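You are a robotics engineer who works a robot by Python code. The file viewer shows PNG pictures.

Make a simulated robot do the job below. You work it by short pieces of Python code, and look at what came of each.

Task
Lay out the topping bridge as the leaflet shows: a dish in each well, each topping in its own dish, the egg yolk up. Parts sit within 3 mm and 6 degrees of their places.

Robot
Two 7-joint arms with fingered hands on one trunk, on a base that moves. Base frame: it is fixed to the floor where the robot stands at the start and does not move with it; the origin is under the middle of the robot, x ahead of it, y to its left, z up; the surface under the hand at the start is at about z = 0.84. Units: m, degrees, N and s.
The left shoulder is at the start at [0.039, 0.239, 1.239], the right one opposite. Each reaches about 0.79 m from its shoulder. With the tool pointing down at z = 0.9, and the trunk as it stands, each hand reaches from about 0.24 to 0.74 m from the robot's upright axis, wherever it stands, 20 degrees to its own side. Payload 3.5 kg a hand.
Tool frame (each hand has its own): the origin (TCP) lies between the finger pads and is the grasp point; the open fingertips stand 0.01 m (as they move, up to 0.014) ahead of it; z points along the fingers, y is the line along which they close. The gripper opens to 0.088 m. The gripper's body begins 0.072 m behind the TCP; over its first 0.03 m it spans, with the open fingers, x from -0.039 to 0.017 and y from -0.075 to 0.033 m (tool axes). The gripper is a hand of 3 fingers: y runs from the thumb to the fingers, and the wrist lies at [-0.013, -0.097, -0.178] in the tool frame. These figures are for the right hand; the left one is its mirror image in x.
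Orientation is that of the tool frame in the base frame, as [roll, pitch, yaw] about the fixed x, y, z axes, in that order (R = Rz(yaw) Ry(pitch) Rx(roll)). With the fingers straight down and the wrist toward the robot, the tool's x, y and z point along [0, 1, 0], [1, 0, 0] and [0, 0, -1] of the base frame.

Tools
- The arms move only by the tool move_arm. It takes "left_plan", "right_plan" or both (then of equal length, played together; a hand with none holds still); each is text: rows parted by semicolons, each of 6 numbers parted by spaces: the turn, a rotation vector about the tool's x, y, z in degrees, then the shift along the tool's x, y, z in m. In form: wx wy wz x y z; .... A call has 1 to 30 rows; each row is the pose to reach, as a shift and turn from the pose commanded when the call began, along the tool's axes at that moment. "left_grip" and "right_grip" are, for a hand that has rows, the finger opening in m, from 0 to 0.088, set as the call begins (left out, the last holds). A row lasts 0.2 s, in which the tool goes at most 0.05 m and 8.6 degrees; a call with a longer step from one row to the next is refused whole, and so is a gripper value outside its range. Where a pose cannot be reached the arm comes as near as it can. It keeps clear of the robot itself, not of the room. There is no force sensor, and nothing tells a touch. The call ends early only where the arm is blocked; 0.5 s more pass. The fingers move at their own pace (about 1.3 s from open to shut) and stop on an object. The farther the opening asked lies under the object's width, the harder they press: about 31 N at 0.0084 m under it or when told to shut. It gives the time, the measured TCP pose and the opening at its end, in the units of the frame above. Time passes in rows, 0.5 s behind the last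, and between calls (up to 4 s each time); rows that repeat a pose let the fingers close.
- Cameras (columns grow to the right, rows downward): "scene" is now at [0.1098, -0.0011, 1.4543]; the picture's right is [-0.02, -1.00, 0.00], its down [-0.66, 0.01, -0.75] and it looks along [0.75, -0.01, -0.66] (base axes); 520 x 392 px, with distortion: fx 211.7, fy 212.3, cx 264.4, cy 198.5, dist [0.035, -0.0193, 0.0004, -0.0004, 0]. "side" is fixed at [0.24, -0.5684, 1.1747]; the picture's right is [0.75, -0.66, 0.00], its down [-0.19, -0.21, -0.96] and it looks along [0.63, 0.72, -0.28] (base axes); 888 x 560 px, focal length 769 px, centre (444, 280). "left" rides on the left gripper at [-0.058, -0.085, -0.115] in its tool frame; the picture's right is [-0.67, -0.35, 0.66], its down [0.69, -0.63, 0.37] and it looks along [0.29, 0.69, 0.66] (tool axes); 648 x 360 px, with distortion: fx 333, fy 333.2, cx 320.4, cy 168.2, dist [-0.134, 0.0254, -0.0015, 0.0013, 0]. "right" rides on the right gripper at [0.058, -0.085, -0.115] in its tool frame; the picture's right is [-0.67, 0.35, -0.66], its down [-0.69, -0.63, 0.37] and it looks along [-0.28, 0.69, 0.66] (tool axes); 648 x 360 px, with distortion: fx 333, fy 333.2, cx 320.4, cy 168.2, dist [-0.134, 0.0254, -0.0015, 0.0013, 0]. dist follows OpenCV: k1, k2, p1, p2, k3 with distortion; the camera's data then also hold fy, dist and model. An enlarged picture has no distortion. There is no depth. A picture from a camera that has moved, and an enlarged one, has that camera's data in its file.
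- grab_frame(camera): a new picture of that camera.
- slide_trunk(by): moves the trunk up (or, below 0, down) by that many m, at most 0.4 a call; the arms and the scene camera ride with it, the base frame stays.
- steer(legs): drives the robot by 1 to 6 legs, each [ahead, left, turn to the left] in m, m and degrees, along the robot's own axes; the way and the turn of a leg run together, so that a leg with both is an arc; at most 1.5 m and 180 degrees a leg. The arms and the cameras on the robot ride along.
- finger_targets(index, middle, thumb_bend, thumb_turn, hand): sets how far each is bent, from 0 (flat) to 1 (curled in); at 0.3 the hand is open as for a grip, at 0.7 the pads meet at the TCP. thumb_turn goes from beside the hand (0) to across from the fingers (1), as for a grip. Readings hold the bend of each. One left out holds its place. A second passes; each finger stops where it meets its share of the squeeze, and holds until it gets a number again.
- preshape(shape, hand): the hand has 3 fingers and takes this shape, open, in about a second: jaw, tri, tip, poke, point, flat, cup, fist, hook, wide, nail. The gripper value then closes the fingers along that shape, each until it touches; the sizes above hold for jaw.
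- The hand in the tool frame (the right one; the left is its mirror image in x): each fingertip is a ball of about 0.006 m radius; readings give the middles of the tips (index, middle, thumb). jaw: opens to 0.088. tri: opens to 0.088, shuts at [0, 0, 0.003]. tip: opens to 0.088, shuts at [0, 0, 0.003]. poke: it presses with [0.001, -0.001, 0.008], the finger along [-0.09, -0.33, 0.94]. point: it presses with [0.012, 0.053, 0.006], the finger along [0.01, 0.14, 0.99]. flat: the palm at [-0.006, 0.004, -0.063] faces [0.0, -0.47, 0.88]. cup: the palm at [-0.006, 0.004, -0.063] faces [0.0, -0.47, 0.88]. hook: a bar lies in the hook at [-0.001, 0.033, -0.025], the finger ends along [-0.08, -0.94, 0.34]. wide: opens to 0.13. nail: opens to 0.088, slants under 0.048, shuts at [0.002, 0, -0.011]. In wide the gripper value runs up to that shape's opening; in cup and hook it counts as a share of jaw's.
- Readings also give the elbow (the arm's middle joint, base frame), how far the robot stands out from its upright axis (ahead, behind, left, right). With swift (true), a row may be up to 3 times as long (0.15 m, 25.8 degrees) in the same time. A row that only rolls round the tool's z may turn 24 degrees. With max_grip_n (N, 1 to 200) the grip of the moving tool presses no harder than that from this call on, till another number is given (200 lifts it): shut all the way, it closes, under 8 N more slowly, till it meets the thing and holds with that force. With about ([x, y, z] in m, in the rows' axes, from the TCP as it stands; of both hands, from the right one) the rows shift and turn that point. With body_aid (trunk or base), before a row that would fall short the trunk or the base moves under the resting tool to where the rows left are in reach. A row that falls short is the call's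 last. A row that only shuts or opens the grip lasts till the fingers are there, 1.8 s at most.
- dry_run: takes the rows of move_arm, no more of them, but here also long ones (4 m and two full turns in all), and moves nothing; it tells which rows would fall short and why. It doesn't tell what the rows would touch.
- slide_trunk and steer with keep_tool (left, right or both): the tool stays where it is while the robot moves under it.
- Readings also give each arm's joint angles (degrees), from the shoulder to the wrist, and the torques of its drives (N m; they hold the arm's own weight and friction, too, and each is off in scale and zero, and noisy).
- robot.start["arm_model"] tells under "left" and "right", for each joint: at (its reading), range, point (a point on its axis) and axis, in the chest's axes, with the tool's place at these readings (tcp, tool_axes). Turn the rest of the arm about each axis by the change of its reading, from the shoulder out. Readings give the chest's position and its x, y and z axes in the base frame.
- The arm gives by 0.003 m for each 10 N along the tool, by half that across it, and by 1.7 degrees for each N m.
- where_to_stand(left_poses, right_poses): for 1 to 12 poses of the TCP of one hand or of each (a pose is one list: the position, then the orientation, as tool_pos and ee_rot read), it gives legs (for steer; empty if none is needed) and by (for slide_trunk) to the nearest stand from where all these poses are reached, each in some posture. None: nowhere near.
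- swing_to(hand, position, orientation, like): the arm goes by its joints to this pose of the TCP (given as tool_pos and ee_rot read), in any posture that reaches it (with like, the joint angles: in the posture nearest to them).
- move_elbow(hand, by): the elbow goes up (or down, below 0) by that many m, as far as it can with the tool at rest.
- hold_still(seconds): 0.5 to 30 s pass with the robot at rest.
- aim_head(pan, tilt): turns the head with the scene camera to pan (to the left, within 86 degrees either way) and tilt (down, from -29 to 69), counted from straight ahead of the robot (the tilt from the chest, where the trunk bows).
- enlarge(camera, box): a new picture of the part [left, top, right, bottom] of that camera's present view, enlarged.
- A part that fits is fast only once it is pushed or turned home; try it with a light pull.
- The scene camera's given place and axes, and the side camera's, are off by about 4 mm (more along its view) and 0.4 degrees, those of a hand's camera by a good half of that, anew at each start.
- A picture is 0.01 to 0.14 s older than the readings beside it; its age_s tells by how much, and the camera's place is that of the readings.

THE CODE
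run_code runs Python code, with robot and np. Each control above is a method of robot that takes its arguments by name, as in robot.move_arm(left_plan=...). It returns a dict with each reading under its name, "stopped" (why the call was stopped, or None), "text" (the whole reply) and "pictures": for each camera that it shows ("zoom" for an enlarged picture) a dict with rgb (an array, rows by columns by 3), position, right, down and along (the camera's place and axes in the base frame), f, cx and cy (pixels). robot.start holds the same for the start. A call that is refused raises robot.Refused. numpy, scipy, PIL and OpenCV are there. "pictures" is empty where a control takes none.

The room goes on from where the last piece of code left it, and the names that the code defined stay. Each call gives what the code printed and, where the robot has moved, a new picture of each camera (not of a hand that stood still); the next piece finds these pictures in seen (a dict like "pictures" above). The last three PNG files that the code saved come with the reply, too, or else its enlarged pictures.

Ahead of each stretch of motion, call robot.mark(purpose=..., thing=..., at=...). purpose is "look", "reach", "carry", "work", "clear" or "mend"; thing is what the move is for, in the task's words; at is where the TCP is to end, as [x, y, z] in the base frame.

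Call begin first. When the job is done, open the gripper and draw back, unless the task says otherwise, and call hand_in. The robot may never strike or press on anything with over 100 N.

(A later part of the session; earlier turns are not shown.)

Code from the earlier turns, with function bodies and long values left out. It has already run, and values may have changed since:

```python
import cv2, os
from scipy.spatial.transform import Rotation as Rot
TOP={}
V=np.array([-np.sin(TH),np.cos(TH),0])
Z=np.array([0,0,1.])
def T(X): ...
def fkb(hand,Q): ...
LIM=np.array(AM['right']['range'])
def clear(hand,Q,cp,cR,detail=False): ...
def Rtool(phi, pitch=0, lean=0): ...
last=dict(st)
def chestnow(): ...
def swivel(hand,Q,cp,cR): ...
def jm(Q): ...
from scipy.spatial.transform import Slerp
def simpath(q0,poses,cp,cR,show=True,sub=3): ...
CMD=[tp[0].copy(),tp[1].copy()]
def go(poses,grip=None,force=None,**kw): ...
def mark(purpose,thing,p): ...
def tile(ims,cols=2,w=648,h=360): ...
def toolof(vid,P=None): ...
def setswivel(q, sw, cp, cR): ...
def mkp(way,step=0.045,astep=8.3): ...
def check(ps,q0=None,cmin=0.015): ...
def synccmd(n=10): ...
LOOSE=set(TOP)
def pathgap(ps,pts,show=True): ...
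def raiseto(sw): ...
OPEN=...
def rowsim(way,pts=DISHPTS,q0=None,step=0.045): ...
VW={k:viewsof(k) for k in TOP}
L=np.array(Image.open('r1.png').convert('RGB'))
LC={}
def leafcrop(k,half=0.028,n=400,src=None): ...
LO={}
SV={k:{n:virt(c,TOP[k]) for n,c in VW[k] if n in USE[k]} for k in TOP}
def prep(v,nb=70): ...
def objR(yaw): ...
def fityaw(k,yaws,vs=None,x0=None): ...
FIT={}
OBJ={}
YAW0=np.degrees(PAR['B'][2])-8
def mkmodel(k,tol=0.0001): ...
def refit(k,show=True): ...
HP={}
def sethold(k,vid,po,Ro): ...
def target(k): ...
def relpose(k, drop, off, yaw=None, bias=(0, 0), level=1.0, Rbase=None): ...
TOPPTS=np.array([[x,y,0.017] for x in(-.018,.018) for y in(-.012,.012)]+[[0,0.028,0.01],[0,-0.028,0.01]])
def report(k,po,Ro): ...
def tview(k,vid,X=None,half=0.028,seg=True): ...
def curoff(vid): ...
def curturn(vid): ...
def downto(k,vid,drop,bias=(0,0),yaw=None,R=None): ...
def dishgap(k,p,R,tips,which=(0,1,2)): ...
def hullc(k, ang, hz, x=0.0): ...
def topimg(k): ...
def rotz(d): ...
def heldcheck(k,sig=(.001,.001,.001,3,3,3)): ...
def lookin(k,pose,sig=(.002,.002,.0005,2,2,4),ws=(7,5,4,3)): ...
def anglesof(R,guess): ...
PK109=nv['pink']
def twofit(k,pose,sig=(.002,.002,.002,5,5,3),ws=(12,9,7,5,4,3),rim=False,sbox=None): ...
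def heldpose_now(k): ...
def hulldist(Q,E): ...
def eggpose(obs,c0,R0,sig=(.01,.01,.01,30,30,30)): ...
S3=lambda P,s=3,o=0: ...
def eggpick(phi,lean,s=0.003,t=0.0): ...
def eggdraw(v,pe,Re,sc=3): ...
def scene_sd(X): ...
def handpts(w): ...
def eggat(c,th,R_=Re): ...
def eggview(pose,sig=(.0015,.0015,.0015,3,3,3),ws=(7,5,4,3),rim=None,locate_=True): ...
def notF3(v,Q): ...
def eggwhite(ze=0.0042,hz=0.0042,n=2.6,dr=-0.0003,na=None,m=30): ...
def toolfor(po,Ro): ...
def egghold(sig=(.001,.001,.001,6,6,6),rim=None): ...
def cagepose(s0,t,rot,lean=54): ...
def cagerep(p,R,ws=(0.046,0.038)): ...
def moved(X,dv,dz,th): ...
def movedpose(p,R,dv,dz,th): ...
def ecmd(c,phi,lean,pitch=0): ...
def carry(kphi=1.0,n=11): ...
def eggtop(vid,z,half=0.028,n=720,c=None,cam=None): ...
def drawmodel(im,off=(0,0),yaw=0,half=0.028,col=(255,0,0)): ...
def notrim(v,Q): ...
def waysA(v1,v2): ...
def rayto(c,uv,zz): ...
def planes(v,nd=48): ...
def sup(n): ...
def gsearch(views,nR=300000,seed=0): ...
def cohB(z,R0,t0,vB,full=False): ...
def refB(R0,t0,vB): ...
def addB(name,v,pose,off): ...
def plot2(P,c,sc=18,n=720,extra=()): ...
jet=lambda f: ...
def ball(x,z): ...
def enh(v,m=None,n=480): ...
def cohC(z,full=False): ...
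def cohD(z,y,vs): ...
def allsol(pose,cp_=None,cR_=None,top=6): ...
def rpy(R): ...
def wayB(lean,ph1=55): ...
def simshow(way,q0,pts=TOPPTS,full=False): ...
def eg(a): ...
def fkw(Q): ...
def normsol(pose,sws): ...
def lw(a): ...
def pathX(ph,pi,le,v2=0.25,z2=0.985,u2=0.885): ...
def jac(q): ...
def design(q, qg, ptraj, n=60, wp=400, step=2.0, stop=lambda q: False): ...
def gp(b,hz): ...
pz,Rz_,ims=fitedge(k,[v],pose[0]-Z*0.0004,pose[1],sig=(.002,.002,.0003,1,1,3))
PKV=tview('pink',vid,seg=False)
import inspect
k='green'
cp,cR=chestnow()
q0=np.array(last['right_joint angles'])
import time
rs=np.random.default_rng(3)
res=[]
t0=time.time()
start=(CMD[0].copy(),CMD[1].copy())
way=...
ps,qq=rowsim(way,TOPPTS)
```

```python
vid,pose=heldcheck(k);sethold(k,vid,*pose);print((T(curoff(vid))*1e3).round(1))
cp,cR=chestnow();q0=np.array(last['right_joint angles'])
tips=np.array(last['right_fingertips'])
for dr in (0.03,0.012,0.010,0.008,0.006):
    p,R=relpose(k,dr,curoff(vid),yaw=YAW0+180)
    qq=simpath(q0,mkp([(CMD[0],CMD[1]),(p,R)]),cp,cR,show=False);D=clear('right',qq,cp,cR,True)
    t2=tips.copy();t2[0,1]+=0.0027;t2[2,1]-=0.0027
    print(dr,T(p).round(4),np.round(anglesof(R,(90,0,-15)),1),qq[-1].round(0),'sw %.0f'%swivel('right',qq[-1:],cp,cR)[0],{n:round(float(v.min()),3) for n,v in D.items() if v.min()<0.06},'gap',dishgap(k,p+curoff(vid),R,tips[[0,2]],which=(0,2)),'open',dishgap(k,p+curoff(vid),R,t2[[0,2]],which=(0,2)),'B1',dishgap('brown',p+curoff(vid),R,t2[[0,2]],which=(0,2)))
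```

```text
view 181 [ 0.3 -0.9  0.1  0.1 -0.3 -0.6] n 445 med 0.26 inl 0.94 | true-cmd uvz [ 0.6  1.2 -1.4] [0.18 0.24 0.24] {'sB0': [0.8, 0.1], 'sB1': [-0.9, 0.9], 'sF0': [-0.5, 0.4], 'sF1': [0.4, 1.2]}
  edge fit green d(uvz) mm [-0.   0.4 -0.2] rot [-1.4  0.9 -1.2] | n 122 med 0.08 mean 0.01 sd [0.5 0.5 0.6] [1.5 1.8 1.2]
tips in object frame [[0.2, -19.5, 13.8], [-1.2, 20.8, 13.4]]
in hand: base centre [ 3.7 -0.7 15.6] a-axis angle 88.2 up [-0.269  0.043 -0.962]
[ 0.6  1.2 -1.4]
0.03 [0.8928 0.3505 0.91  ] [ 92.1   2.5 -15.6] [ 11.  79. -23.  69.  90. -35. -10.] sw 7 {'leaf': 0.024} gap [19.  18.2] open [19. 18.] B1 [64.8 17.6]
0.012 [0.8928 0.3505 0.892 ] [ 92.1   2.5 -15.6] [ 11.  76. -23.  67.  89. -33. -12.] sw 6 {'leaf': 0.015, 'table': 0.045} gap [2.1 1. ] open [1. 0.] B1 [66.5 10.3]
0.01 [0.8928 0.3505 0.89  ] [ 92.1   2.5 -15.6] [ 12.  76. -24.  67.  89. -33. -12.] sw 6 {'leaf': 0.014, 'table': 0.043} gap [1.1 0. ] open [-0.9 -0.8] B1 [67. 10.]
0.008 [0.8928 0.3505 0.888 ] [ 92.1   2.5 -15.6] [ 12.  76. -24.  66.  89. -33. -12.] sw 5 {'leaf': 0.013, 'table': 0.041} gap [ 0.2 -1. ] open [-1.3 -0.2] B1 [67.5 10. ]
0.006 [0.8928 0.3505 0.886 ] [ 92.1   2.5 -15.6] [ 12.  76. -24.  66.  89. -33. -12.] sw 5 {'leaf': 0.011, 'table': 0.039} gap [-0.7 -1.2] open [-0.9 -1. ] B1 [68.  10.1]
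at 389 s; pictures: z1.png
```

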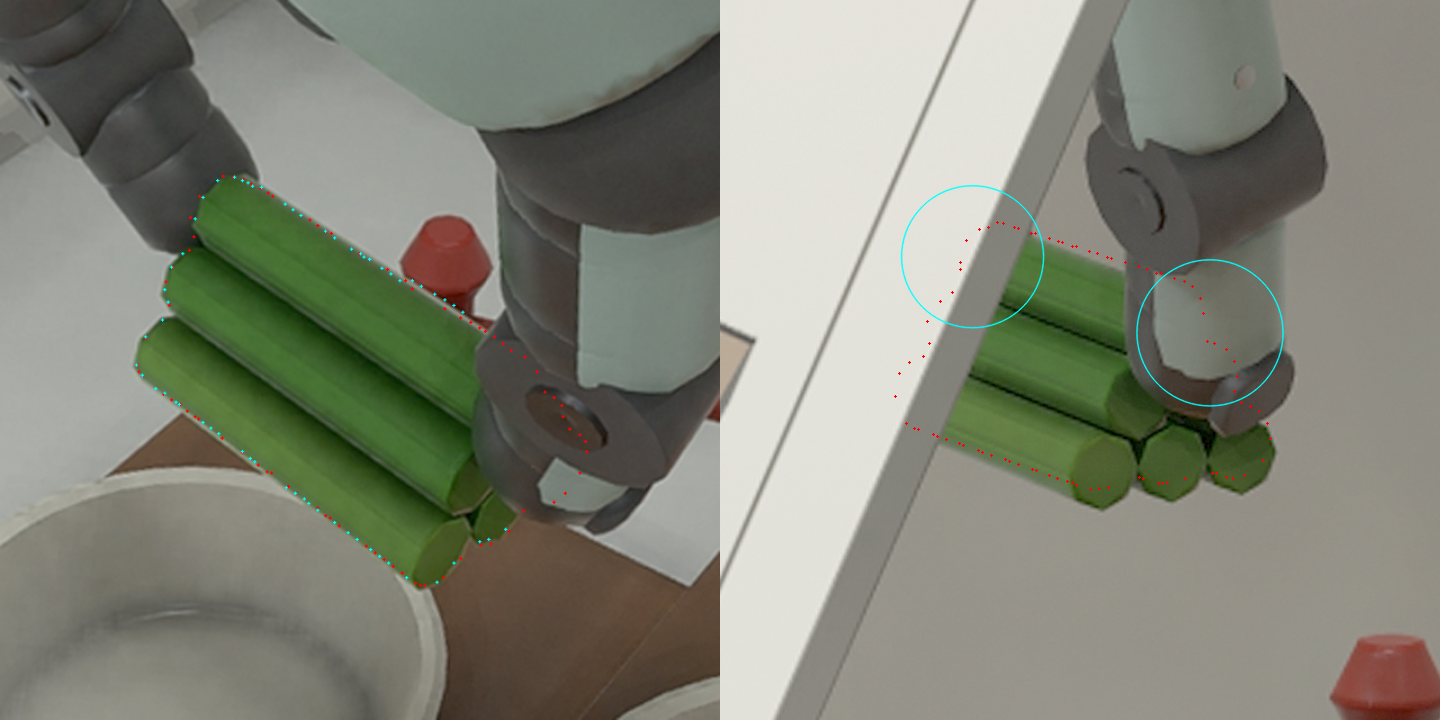

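```python
p,R=relpose(k,0.010,curoff(vid),yaw=YAW0+180)
for sw in (18,24,28,32,36,40,45):
    q1,z1=setswivel(q0,sw,cp,cR)
    qq=simpath(q1,mkp([(CMD[0],CMD[1]),(p,R)]),cp,cR,show=False);D=clear('right',qq,cp,cR,True)
    print(sw,q1.round(0),round(z1,3),'->',qq[-1].round(0),'sw %.0f'%swivel('right',qq[-1:],cp,cR)[0],{n:round(float(v.min()),3) for n,v in D.items() if v.min()<0.06})
```

```text
18 [  1.  91. -20.  84.  77. -37.  25.] 1.23 -> [ 12.  76. -24.  67.  89. -33. -12.] sw 6 {'leaf': 0.014, 'table': 0.043}
24 [  7.  95. -31.  84.  78. -33.  27.] 1.249 -> [ 15.  80. -32.  67.  93. -29. -12.] sw 12 {'leaf': 0.023, 'table': 0.043}
28 [ 12.  97. -38.  85.  78. -30.  28.] 1.259 -> [ 18.  82. -39.  67.  96. -26. -13.] sw 17 {'leaf': 0.03, 'table': 0.043}
32 [ 21.  99. -50.  85.  77. -27.  30.] 1.27 -> [ 23.  84. -49.  67. 100. -21. -14.] sw 24 {'leaf': 0.04, 'table': 0.043}
36 [ 34. 101. -66.  86.  76. -23.  32.] 1.281 -> [ 31.  87. -63.  68. 107. -16. -17.] sw 31 {'leaf': 0.051, 'table': 0.043}
40 [ 51. 101. -86.  86.  74. -20.  35.] 1.292 -> [ 39.  88. -76.  68. 116. -12. -24.] sw 38 {'table': 0.043}
45 [  74.  101. -113.   86.   70.  -16.   39.] 1.306 -> [  79.   82. -141.   67.   70.   14.   33.] sw 70 {'table': 0.043}
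at 389 s; pictures: none, as the robot has not moved
```

```python
off=curoff(vid);turn=curturn(vid)
p,R=relpose(k,0.026,off,yaw=YAW0+180)
mark('carry','green topping',p)
raiseto(30);synccmd()
cp,cR=chestnow()
way=[(CMD[0].copy(),CMD[1].copy()),(p+Z*0.016-V*0.004,R),(p,R)]
ps,qq=rowsim(way,TOPPTS)
print((pathgap(ps,TOPPTS,False)*1e3).round(0))
assert check(ps,cmin=0.028)
go(ps)
vid,pose=heldcheck(k);report(k,pose[0],pose[1]@rotz(180));print((T(curoff(vid))*1e3).round(1))
```

```text
want [ 16.  98. -43.  85.  77. -28.  29.] 0.033
t 389.8 stop None | TCP(uvz) [0.886  0.3196 0.9521] phi 80.9 zax [ 0.258 -0.017 -0.966] w 0.029 | q [12.6, 97.0, -38.8, 84.8, 77.2, -29.7, 28.8] elb [ 0.775 -0.022  1.26 ] chest z 1.2379
{} swivel 28
sync: dpos [-0.   0.7  0.8] drot [0.01 0.03 0.02] rms 0.00041
3 rows q [ 18.  84. -39.  69.  96. -27. -11.] sw 18 leaf [75, 53, 39] {} 
[34. 19.  2.]
3 rows; pred q [ 18.  84. -39.  69.  96. -27. -11.] sw 18 jm 54 {'leaf': 0.039, 'table': 0.059} every row is in reach
t 390.7 stop None | TCP(uvz) [0.8931 0.3494 0.9059] phi 92.0 zax [ 0.264  0.051 -0.963] w 0.029 | q [16.8, 84.7, -38.5, 69.7, 96.7, -26.0, -11.0] elb [ 0.769 -0.002  1.201] chest z 1.238
EXTRA {"right joints allow a turn about the tool's z of": [0.0, 0.0]}
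   err mm [ 0.3 -1.1 -0.1] deg [-0.    0.18  0.09] swivel 19 leaf 0.043 tips [[-0.0002, 0.0194, 0.0032], [-0.0068, -0.0034, -0.0436], [-0.0007, -0.0209, 0.002]]
view 182 [-0.3 -0.9 -0.4  0.  -0.3  0.7] n 268 med 0.26 inl 0.96 | true-cmd uvz [-0.3 -1.1 -1.8] [0.03 0.2  0.09] {'sB0': [0.8, 0.1], 'sB1': [-0.8, 0.9], 'sF0': [-0.6, 0.4], 'sF1': [0.5, 1.1]}
  edge fit green d(uvz) mm [ 0.1  0.3 -0.3] rot [ 0.1 -0.9 -0.3] | n 119 med 0.07 mean 0.05 sd [0.4 0.6 0.6] [1.6 1.8 1.2]
tips in object frame [[0.4, -19.2, 14.1], [-1.3, 21.0, 13.6]]
>> green off target (uvz mm) [-0.7 -2.1 25.3] yaw -0.4 up [-0.011 -0.001  1.   ]
[-0.3 -1.1 -1.8]
at 391 s; pictures: scene, right, side, z1.png
```

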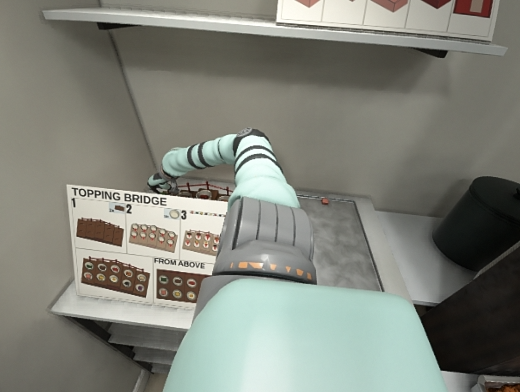

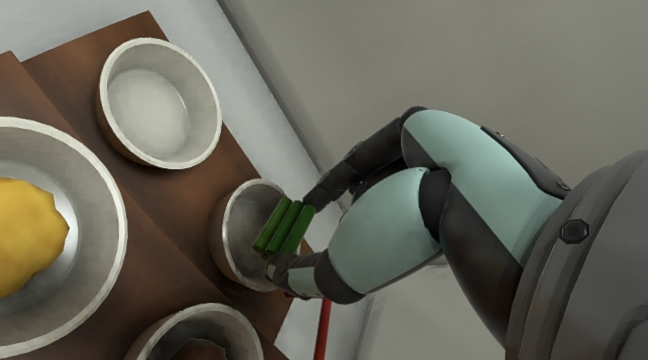

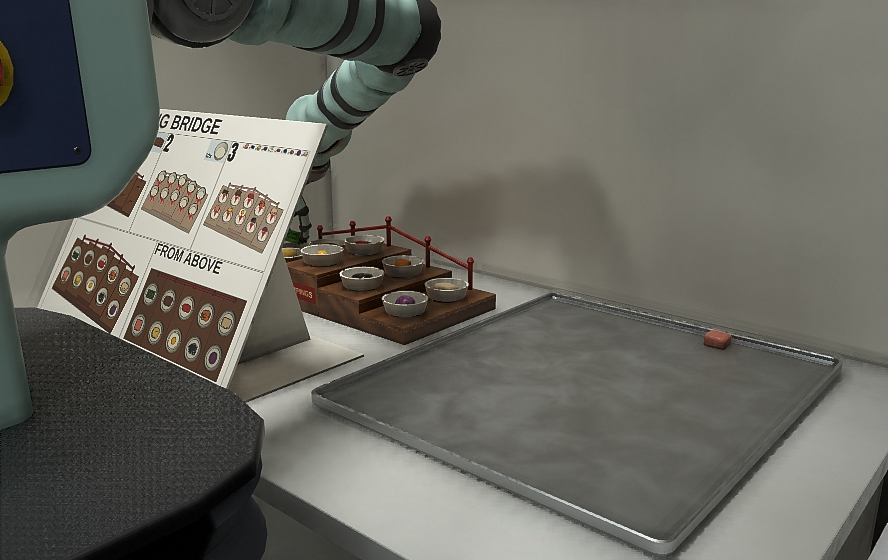

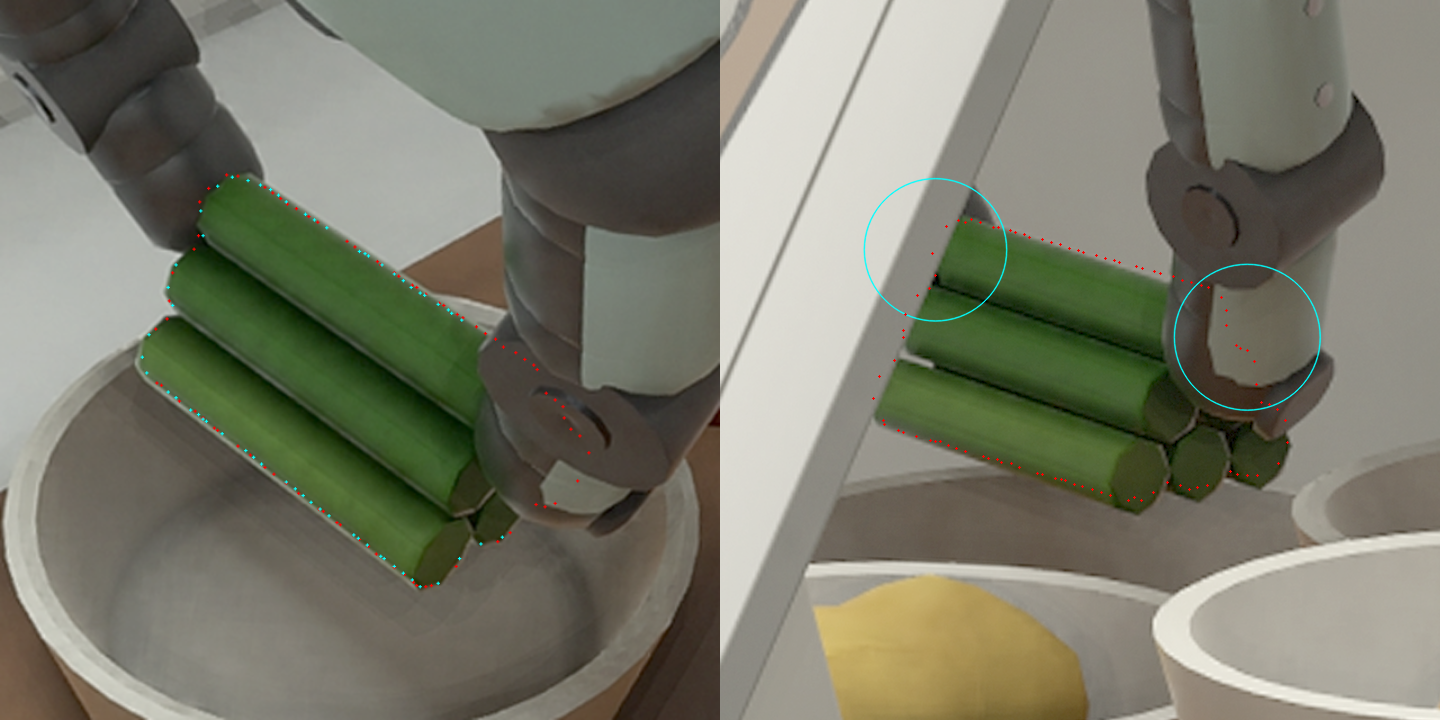

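```python
old=HP[k]
sethold(k,vid,*pose)
HP[k]=((HP[k][0]+old[0])/2,Slerp([0,1],Rot.from_matrix([HP[k][1],old[1]]))(0.5).as_matrix())
tips=np.array(last['right_fingertips']);t2=tips.copy();t2[0,1]+=0.0027;t2[2,1]-=0.0027
for dr in (0.013,0.012,0.011,0.010):
    p,R=relpose(k,dr,curoff(vid),yaw=YAW0+180,bias=(0,0.0004))
    print(dr,dishgap(k,p+curoff(vid),R,tips[[0,2]],which=(0,2)),dishgap(k,p+curoff(vid),R,t2[[0,2]],which=(0,2)))
downto(k,vid,0.0115,bias=(0,0.0004),yaw=YAW0+180)
vid,pose=heldcheck(k);report(k,pose[0],pose[1]@rotz(180));print((T(curoff(vid))*1e3).round(1))
p,R=toolof(vid);print(dishgap(k,p,R,tips[[0,2]],which=(0,2)),dishgap(k,p,R,t2[[0,2]],which=(0,2)))
```

```text
in hand: base centre [ 3.5 -0.4 15.9] a-axis angle 87.9 up [-0.254  0.043 -0.966]
0.013 [2.7 1.9] [2.2 1.2]
0.012 [2.  1.3] [1.2 0.2]
0.011 [1.4 0.6] [ 0.2 -0.8]
0.01 [0.9 0.3] [-0.8 -1.1]
3 rows; pred q [ 18.  81. -38.  66.  97. -27. -15.] sw 16 jm 64 {'leaf': 0.029, 'table': 0.045} every row is in reach
t 391.8 stop None | TCP(uvz) [0.8949 0.3519 0.892 ] phi 92.5 zax [ 0.262  0.054 -0.964] w 0.029 | q [17.4, 81.8, -38.0, 66.7, 97.9, -26.2, -14.9] elb [0.765 0.001 1.183] chest z 1.238
EXTRA {"right joints allow a turn about the tool's z of": [0.0, 0.0]}
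   err mm [ 1.2 -1.2 -0. ] deg [-0.09  0.07 -0.16] swivel 17 leaf 0.032 tips [[-0.0002, 0.0194, 0.0032], [-0.0068, -0.0034, -0.0436], [-0.0007, -0.0209, 0.002]]
view 183 [-1.2 -0.  -0.3 -0.4 -1.4  0.2] n 253 med 0.31 inl 0.98 | true-cmd uvz [-0.5 -0.9 -1.4] [-0.07  0.07 -0.15] {'sB0': [0.7, 0.1], 'sB1': [-0.8, 0.9], 'sF0': [-0.7, 0.3], 'sF1': [0.5, 1.0]}
  edge fit green d(uvz) mm [ 0.2  0.2 -0.3] rot [-0.3 -0.7 -0.3] | n 114 med 0.08 mean 0.04 sd [0.4 0.6 0.6] [1.5 1.8 1.2]
tips in object frame [[0.5, -19.1, 14.3], [-1.2, 21.2, 13.6]]
>> green off target (uvz mm) [ 0.1  0.8 11.7] yaw -0.0 up [-0.014  0.005  1.   ]
[-0.5 -0.9 -1.4]
[1.8 1.4] [1.1 0.1]
at 392 s; pictures: scene, right, side, z1.png
```

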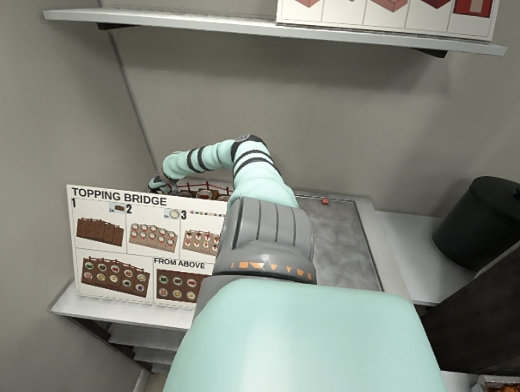

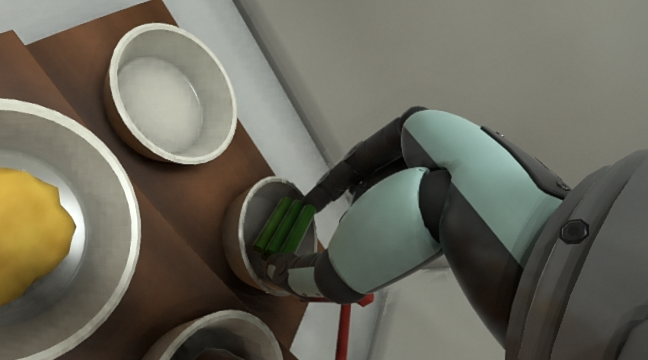

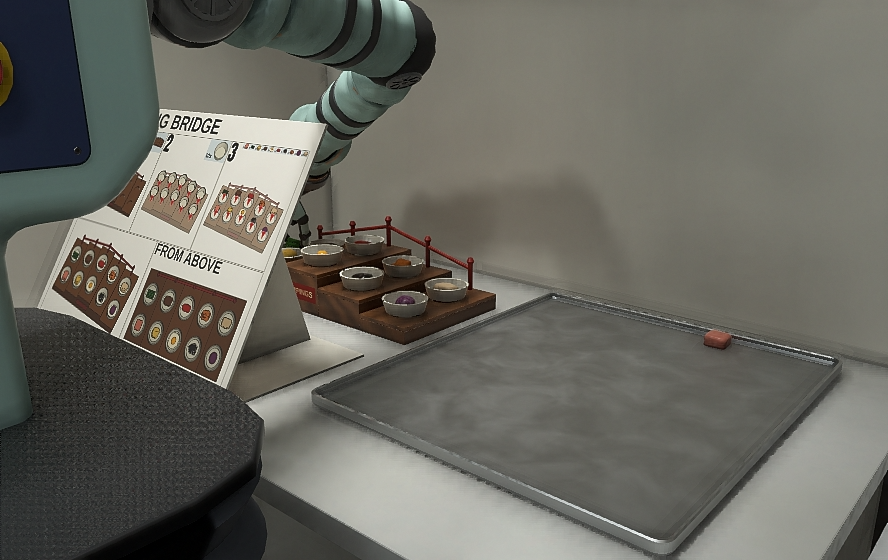

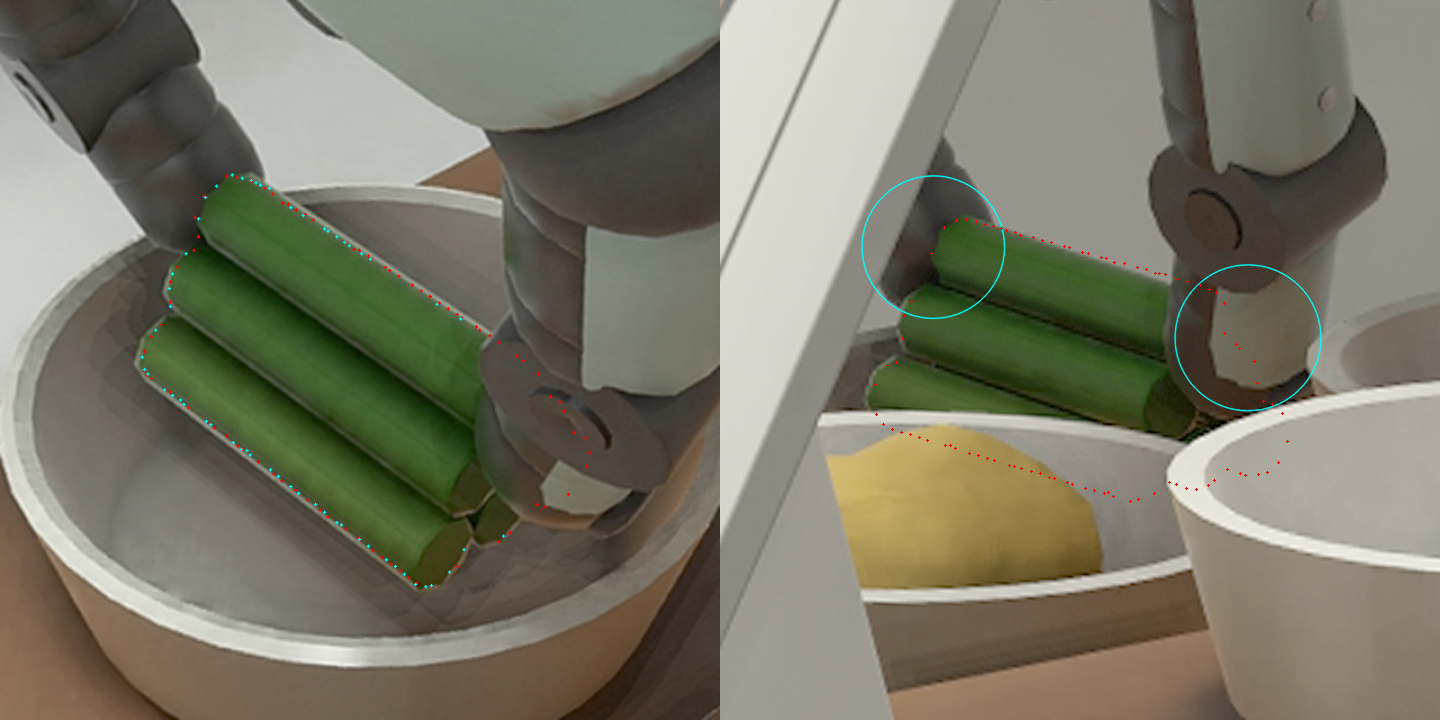

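```python
mark('clear','green topping',CMD[0])
go([(CMD[0].copy(),CMD[1].copy())],grip=0.0342)
vid=lookin(k,(target(k)+T(np.zeros(3)),objR(YAW0)))
```

```text
t 393.4 stop None | TCP(uvz) [0.8942 0.3519 0.8923] phi 92.5 zax [ 0.262  0.054 -0.964] w 0.033 | q [17.4, 81.9, -38.1, 66.9, 97.5, -26.1, -14.4] elb [0.768 0.005 1.189] chest z 1.238
EXTRA {"right joints allow a turn about the tool's z of": [0.0, 0.0]}
   err mm [ 0.5 -1.2  0.3] deg [-0.09  0.07 -0.16] swivel 17 leaf 0.032 tips [[-0.0005, 0.0235, 0.003], [-0.0061, -0.0018, -0.0411], [-0.0005, -0.023, 0.003]]
view 184 [-1.4 -0.4 -0.1  0.6 -0.9  1.1] n 254 med 0.28 inl 0.96 | true-cmd uvz [-1.2 -1.2 -1.3] [ 0.01 -0.05 -0.17] {'sB0': [0.7, 0.1], 'sB1': [-0.8, 0.9], 'sF0': [-0.8, 0.2], 'sF1': [0.4, 0.9]}
  edge fit green d(uvz) mm [1.4 1.3 0.2] rot [-0.3  0.3  2.3] | n 105 med 0.05 mean -0.02 sd [0.3 0.6 0.5] [1.8 1.4 1.6]
>> green off target (uvz mm) [1.3 1.3 0.2] yaw 2.3 up [0.005 0.005 1.   ]
tips [[-1.7, 22.5, 26.4], [-1.8, -24.0, 24.2]] gap [ 1.6 -0.7]
at 393 s; pictures: scene, right, side, z1.png
```

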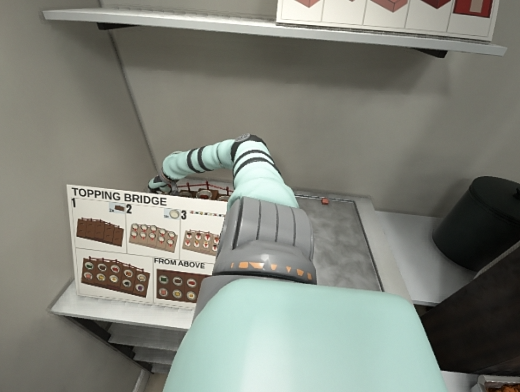

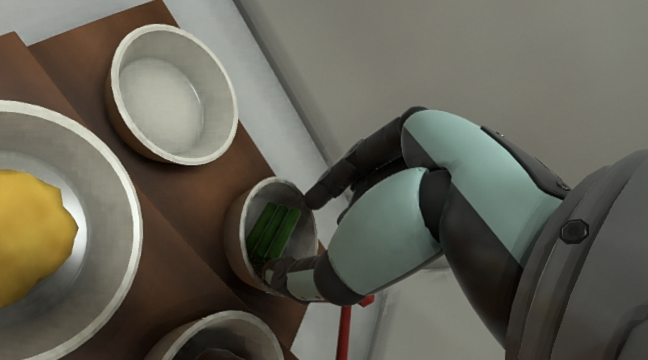

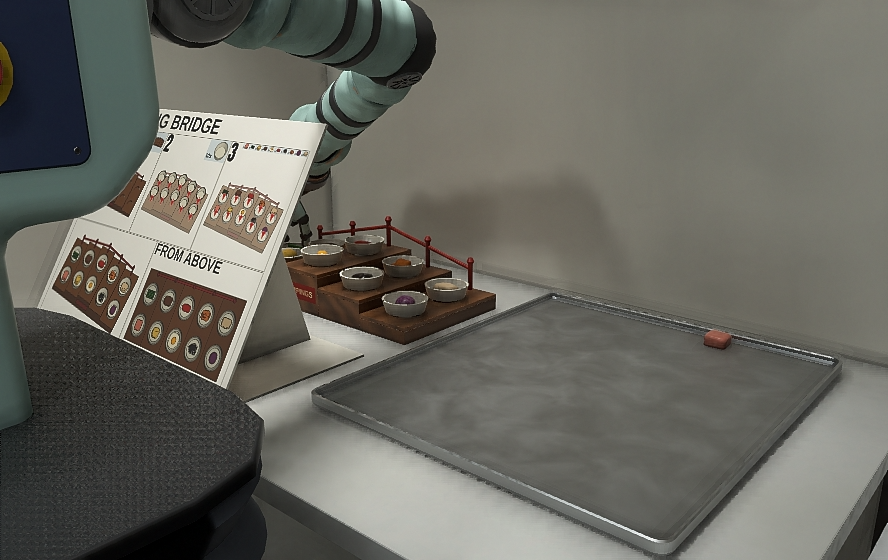

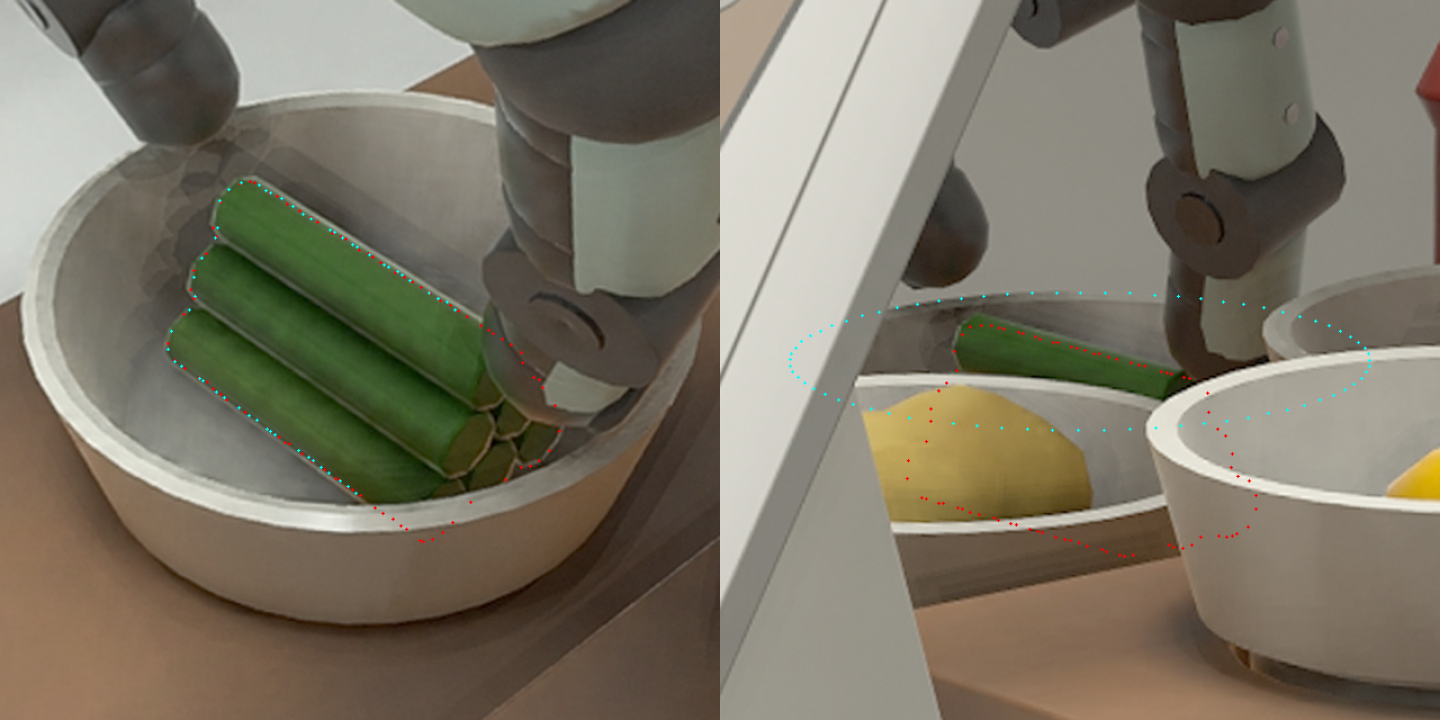

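```python
cp,cR=chestnow();qn=np.array(last['right_joint angles'])
tp=T(target('pink'))
for lean in (-20,-15,-10,-5,0,5):
    R=Rtool(90,0,lean);p=target('pink')+Z*0.019-R@np.array([0,0,0.003])
    q1=simpath(qn,mkp([(CMD[0],CMD[1]),(p,R)]),cp,cR,show=False)[-1];out=[]
    for sw in (5,10,15,20,25,30,35,40,50):
        q2,_=setswivel(q1,sw,cp,cR);D=clear('right',q2[None],cp,cR,True);s=swivel('right',q2[None],cp,cR)[0]
        out.append('%.0f:%.0f(q6 %.0f)'%(s,D['leaf'][0]*1e3,q2[5]))
    print(lean,' '.join(out))
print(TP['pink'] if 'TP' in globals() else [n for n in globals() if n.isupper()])
```

```text
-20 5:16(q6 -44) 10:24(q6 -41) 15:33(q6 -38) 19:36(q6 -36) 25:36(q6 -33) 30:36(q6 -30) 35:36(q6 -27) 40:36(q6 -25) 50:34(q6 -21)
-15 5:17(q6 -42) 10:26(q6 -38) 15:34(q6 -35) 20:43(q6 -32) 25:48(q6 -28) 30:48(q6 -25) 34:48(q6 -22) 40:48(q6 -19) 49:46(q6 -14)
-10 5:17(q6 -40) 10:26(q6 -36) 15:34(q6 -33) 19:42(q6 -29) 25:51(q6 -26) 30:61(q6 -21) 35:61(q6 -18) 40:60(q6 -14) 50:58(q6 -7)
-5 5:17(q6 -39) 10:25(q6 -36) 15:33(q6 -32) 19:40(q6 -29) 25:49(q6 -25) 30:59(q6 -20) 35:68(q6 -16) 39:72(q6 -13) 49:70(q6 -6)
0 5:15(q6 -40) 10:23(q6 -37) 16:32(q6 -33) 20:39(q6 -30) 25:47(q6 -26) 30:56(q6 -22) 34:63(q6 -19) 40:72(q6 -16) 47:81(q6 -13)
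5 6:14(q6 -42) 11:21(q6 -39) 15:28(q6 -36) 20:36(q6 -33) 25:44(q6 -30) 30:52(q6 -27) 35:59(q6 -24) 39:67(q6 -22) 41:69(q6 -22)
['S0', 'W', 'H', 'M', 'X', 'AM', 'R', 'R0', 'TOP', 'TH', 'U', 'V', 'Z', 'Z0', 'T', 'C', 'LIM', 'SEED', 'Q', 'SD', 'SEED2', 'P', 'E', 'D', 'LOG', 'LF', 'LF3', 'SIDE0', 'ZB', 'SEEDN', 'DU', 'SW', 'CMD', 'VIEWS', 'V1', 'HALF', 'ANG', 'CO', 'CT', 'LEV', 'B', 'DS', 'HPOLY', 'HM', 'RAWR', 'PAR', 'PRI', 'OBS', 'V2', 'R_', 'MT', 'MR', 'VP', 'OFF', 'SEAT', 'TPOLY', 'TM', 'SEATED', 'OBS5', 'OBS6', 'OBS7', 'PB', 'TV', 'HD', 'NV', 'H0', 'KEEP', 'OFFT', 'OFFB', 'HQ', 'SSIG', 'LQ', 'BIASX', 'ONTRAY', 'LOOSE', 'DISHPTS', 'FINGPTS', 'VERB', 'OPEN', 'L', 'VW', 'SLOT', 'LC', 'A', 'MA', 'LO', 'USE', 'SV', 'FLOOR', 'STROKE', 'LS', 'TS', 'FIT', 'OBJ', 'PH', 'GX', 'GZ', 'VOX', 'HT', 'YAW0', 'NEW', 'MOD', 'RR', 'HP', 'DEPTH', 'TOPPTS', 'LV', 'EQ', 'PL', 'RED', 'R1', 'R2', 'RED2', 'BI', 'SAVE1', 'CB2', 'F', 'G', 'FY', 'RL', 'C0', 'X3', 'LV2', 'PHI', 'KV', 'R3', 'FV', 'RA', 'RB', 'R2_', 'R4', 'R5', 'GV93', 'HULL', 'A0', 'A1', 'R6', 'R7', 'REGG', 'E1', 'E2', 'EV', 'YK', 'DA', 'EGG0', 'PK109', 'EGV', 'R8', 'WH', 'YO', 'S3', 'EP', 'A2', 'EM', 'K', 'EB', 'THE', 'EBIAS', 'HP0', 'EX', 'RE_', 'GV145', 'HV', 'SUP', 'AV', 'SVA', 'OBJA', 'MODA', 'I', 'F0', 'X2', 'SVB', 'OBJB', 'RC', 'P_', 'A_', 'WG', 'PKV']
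at 393 s; pictures: none, as the robot has not moved
```

```python
print(type(PK109),type(PKV));print(OBJ['pink'] if isinstance(OBJ['pink'],tuple) else type(OBJ['pink']))
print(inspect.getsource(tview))
def desc(v):
    if isinstance(v,dict): return {a:(np.shape(b) if hasattr(b,'shape') else type(b).__name__) for a,b in v.items()}
    return [desc(x) for x in v]
print(desc(PK109));print(desc(PKV))
print(L.shape,LC['pink'])
print([ (n,type(VW[n])) for n in VW][:12] if isinstance(VW,dict) else type(VW))
```

```text
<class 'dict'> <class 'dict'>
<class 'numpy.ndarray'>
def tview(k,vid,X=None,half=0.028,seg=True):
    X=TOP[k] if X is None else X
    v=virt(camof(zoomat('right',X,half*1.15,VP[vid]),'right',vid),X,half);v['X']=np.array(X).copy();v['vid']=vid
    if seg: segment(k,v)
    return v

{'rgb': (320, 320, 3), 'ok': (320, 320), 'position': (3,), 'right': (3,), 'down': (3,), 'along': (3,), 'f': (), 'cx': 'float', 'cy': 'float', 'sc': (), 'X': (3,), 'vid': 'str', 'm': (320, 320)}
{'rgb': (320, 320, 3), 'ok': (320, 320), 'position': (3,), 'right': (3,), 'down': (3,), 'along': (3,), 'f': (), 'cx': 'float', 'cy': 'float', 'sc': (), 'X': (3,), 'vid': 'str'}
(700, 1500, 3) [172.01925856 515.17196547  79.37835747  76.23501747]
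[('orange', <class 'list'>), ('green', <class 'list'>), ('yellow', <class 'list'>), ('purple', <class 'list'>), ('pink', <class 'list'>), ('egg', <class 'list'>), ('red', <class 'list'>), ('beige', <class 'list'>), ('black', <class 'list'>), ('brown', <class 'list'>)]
at 393 s; pictures: none, as the robot has not moved
```

```python
print(OBJ['pink'],len(VW['pink']),[v.get('vid') for v in VW['pink']])
def stretch(im):
    im=im.astype(float);c=im[im.shape[0]//2-40:im.shape[0]//2+40,im.shape[1]//2-40:im.shape[1]//2+40].reshape(-1,3).mean(0).max()
    return np.clip(im*200/c,0,255).astype(np.uint8)
ims=[stretch(leafcrop('pink',half=0.02,n=500)),stretch(PK109['rgb']),stretch(PKV['rgb'])]+[stretch(v['rgb']) for v in VW['pink'][:9]]
tile(ims,4,400,400).save('z1.png')
for v in [PK109,PKV]+VW['pink'][:9]: print(v.get('vid'),T(v['along']).round(2),round(float(np.linalg.norm(v['position']-TOP['pink'])),3))
```

```text
Traceback (most recent call last):
  File "code384", line 1, in <module>
    print(OBJ['pink'],len(VW['pink']),[v.get('vid') for v in VW['pink']])
                                       ^^^^^
AttributeError: 'tuple' object has no attribute 'get'
at 393 s; pictures: none, as the robot has not moved
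```

```python
print(OBJ['pink'],len(VW['pink']),[[type(x).__name__ for x in v] for v in VW['pink']][:2]);print(type(SV['pink']),len(SV['pink']))
def stretch(im):
    im=im.astype(float);c=im[im.shape[0]//2-40:im.shape[0]//2+40,im.shape[1]//2-40:im.shape[1]//2+40].reshape(-1,3).mean(0).max()
    return np.clip(im*200/c,0,255).astype(np.uint8)
vs=[PK109,PKV]+[v for v in SV['pink'] if isinstance(v,dict)][:9]
ims=[stretch(leafcrop('pink',half=0.02,n=500))]+[stretch(v['rgb']) for v in vs]
tile(ims,4,400,400).save('z1.png')
for v in vs: print(v.get('vid'),T(v['along']).round(2),round(float(np.linalg.norm(v['position']-TOP['pink'])),3))
```

```text
[  1.03946966  -0.13957547 -88.25107126   0.00042056  -0.00001663  -0.00006362   0.00002627  -0.00070037  -0.00037867] 3 [['str', 'dict'], ['str', 'dict']]
<class 'dict'> 3
109 [ 0.65  0.11 -0.75] 0.187
179 [ 0.26 -0.86 -0.44] 0.304
at 393 s; pictures: z1.png
```

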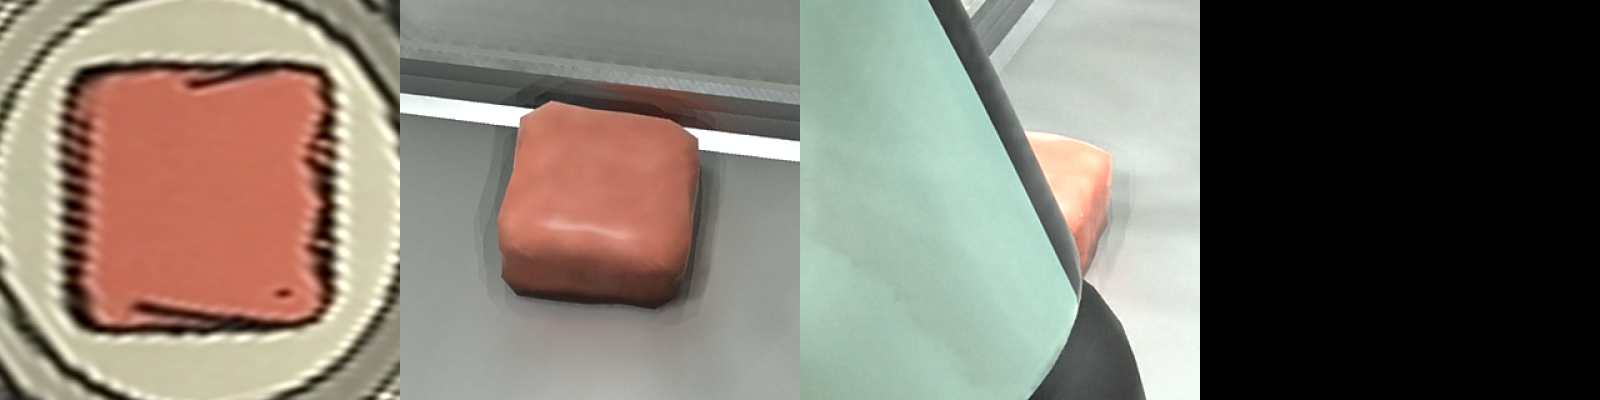

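```python
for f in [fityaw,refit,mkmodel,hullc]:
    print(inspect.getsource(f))
print({a:type(b) for a,b in SV['pink'].items()});print(type(LO['pink']),np.shape(LO['pink']));print(FIT['pink'] if 'pink' in FIT else None)
```

```text
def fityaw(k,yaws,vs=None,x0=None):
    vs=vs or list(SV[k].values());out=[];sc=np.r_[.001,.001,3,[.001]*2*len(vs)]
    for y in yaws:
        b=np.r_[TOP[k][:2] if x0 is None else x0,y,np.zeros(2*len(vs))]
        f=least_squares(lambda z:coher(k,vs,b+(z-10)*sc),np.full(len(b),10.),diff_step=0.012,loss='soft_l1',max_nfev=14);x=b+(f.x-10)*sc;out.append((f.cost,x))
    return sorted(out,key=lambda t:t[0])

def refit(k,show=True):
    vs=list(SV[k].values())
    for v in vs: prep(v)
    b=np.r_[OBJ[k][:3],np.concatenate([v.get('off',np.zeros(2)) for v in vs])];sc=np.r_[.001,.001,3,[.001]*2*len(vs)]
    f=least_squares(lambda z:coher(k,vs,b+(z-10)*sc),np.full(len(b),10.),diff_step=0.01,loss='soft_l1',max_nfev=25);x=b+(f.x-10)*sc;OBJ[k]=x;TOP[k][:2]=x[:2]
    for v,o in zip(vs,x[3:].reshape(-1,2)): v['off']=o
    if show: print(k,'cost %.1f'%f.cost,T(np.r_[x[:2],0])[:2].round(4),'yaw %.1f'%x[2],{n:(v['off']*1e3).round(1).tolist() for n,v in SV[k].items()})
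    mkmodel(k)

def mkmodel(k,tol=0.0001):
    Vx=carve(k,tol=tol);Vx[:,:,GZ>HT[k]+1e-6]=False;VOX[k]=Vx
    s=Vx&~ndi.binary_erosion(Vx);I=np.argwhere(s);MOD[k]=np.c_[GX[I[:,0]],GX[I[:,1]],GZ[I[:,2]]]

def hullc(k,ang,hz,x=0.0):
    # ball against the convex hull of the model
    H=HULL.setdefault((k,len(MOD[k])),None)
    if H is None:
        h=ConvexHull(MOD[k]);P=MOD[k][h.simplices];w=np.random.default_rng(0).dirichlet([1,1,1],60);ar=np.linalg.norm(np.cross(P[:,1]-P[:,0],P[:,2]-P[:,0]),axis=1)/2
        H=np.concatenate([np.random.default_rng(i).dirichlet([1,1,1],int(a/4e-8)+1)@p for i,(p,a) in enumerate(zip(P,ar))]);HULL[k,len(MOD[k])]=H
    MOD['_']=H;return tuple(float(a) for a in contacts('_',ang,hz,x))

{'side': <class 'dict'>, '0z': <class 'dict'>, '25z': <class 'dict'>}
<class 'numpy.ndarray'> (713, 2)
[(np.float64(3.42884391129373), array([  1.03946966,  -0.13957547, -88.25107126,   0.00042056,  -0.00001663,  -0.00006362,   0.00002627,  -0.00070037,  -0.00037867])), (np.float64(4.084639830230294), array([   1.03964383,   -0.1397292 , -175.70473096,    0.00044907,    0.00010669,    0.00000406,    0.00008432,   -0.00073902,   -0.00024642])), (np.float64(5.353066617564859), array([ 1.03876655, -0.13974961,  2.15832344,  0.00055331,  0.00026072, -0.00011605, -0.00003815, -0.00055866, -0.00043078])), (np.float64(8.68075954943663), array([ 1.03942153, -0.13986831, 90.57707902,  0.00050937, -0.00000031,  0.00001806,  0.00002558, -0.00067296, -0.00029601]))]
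at 393 s; pictures: none, as the robot has not moved
```

```python
prep(PK109)
vs=list(SV['pink'].values())+[PK109]
for c,x in fityaw('pink',[-88,-177,2,91],vs=vs,x0=OBJ['pink'][:2]): print(round(c,2),x[2].round(1),(x[3:]*1e3).round(1))
im=np.zeros((500,500,3),np.uint8)+255
for q in LO['pink']: cv2.circle(im,(int(250-q[1]/0.04*500),int(250-q[0]/0.04*500)),1,(255,0,0),-1)
lc=stretch(leafcrop('pink',half=0.02,n=500)).copy()
for q in LO['pink']: cv2.circle(lc,(int(250-q[1]/0.04*500),int(250-q[0]/0.04*500)),1,(0,255,255),-1)
tile([im,lc],2,500,500).save('z1.png');print(np.ptp(LO['pink'],axis=0))
```

```text
22.54 -175.7 [ 0.4  0.2  0.1  0.3 -0.7 -0.1  0.1 -0.4]
25.99 -88.1 [ 0.4  0.1 -0.2  0.2 -0.6 -0.4  0.1 -0.7]
26.51 3.3 [ 0.4  0.1  0.2  0.1 -0.6 -0.3  0.2 -0.5]
27.88 90.1 [ 0.4  0.   0.2  0.2 -0.6 -0.2  0.3 -0.5]
[0.02758 0.02772]
at 393 s; pictures: z1.png
```

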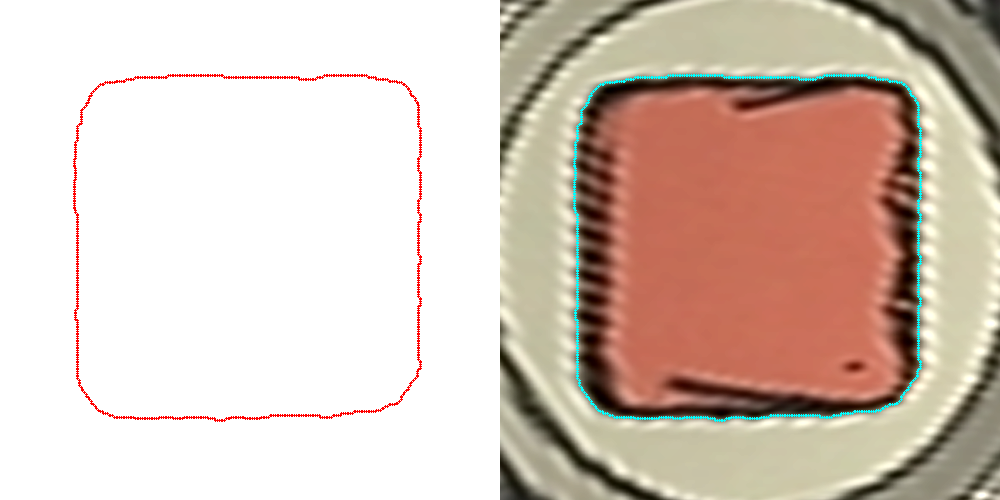

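```python
cp,cR=chestnow();q0=np.array(last['right_joint angles']);start=(CMD[0].copy(),CMD[1].copy());s0=T(CMD[0])
for ph1,ph2,ln in ((90,90,-15),(75,75,-15),(60,60,-15),(80,80,-20)):
    way=[start,lw((s0[0],s0[1]-0.003,0.925,92,2,-15)),lw((0.89,0.29,0.965,(ph1+92)/2,0,ln)),lw((0.91,0.12,0.985,ph1,0,ln)),lw((0.97,-0.10,0.95,ph2,0,ln)),lw((1.005,-0.275,0.905,92,0,-15)),lw((1.006,-0.283,0.857,92,0,-15))]
    print(ph1,ph2,ln);ps,qq=simshow(way,q0,OPEN)
```

```text
90 90 -15
   [0.894 0.351 0.917] [ 18.  85. -38.  69.  98. -29. -12.] sw 18 jm 62 leaf 44 err 0.1 elb [ 0.77 -0.    1.2 ]
   [0.892 0.243 0.974] [  5. 115. -51.  93. 144.  -7. -45.] sw 53 jm 20 shelf 42 err 0.1 elb [ 0.76 -0.04  1.34]
   [0.912 0.111 0.985] [  76.  133. -125.  100.  162.  -14.  -78.] sw 46 jm 2 shelf 54 err 0.1 elb [ 0.74 -0.15  1.35]
   [ 0.946 -0.017  0.968] [  93.  145. -139.   89.  162.  -33.  -88.] sw 38 jm 2 shelf 86 err 27.9 elb [ 0.72 -0.21  1.31]
   [ 0.98  -0.144  0.943] [ 106.  145. -144.   66.  162.  -57.  -97.] sw 32 jm 2 back 46 err 97.8 elb [ 0.73 -0.2   1.28]
   [ 1.004 -0.27   0.911] [ 134.  145. -138.    9.  162.  -96. -104.] sw -176 jm 2 back 10 err 131.4 elb [ 0.74 -0.16  1.22]
   [ 1.006 -0.283  0.857] [ 137.  145. -143.    9.  162.  -90. -111.] sw -174 jm 2 back -3 err 177.8 elb [ 0.75 -0.15  1.21]
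75 75 -15
   [0.894 0.351 0.917] [ 18.  85. -38.  69.  98. -29. -12.] sw 18 jm 62 leaf 44 err 0.1 elb [ 0.77 -0.    1.2 ]
   [0.892 0.243 0.974] [  1. 115. -46.  96.  71. -10.  39.] sw 52 jm 32 shelf 42 err 0.1 elb [ 0.76 -0.04  1.34]
   [0.912 0.111 0.985] [  56.  130. -111.  107.   20.   -3.   77.] sw 55 jm 17 shelf 44 err 0.1 elb [ 0.74 -0.13  1.37]
   [ 0.946 -0.017  0.968] [  77.  142. -137.   97.    9.   15.   63.] sw 53 jm 5 shelf 66 err 0.1 elb [ 0.71 -0.2   1.35]
   [ 0.98  -0.144  0.943] [  91.  145. -145.   74.   -3.   41.   47.] sw 47 jm 2 back 58 err 105.8 elb [ 0.72 -0.21  1.31]
   [ 1.004 -0.27   0.911] [ 132.  145. -145.   11.  -64.   95.   19.] sw -168 jm 2 back 9 err 140.8 elb [ 0.74 -0.16  1.22]
   [ 1.006 -0.283  0.857] [ 137.  145. -145.    9.  -66.   90.   16.] sw -172 jm 2 back -4 err 184.0 elb [ 0.75 -0.16  1.21]
60 60 -15
   [0.894 0.352 0.916] [ 18.  85. -38.  69.  98. -29. -12.] sw 18 jm 62 leaf 44 err 0.1 elb [ 0.77 -0.    1.2 ]
   [0.891 0.259 0.972] [  4. 111. -43.  95.  66. -24.  54.] sw 44 jm 36 shelf 47 err 0.1 elb [ 0.77 -0.04  1.32]
   [0.908 0.131 0.985] [ 22. 127. -81. 110.  18. -16. 109.] sw 64 jm 20 shelf 39 err 0.1 elb [ 0.74 -0.08  1.39]
   [0.94  0.005 0.972] [  65.  138. -128.  106.  -20.   -6.  120.] sw 58 jm 9 shelf 55 err 0.1 elb [ 0.72 -0.17  1.37]
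   [ 0.974 -0.118  0.947] [  90.  145. -145.   87.  -17.   18.   82.] sw 47 jm 2 back 73 err 69.7 elb [ 0.71 -0.22  1.31]
   [ 1.    -0.244  0.924] [ 107.  145. -145.   50.  -30.   66.   39.] sw 33 jm 2 back 16 err 196.6 elb [ 0.73 -0.2   1.27]
   [ 1.006 -0.283  0.857] [ 137.  145. -145.    9.  -66.   90.   16.] sw -172 jm 2 back -4 err 184.0 elb [ 0.75 -0.16  1.21]
   [ 1.006 -0.283  0.857] [ 137.  145. -145.    9.  -66.   90.   16.] sw -172 jm 2 back -4 err 184.0 elb [ 0.75 -0.16  1.21]
80 80 -20
   [0.894 0.351 0.917] [ 18.  85. -38.  69.  98. -29. -12.] sw 18 jm 62 leaf 44 err 0.1 elb [ 0.77 -0.    1.2 ]
   [0.892 0.243 0.974] [  1. 115. -46.  98.  47. -12.  58.] sw 52 jm 32 shelf 42 err 0.1 elb [ 0.76 -0.04  1.34]
   [0.912 0.111 0.985] [  56.  130. -112.  109.  -11.   -6.  102.] sw 55 jm 17 shelf 46 err 0.1 elb [ 0.74 -0.13  1.37]
   [ 0.946 -0.017  0.968] [  86.  145. -138.   98.  -25.   13.   84.] sw 44 jm 2 shelf 83 err 23.4 elb [ 0.71 -0.21  1.33]
   [ 0.98  -0.144  0.943] [  90.  145. -145.   76.    1.   40.   38.] sw 48 jm 2 back 63 err 110.0 elb [ 0.71 -0.22  1.31]
   [ 1.004 -0.27   0.911] [ 132.  145. -145.   12.  -63.   95.   18.] sw 16 jm 2 back 7 err 145.7 elb [ 0.74 -0.17  1.22]
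   [ 1.006 -0.283  0.857] [ 137.  145. -145.    9.  -66.   90.   16.] sw -172 jm 2 back -4 err 184.0 elb [ 0.75 -0.16  1.21]
at 393 s; pictures: none, as the robot has not moved
```

```python
print(LIM['right'] if isinstance(LIM,dict) else LIM)
print('shoulder',T(cp+cR@fkb('right',q0[None])[2][0,1]).round(3))
```

```text
[[ -66.  170.]
 [ -23.  147.]
 [-147.  147.]
 [   2.  144.]
 [-164.  164.]
 [-164.  164.]
 [-172.  172.]]
shoulder [ 0.476 -0.061  1.237]
at 393 s; pictures: none, as the robot has not moved
```

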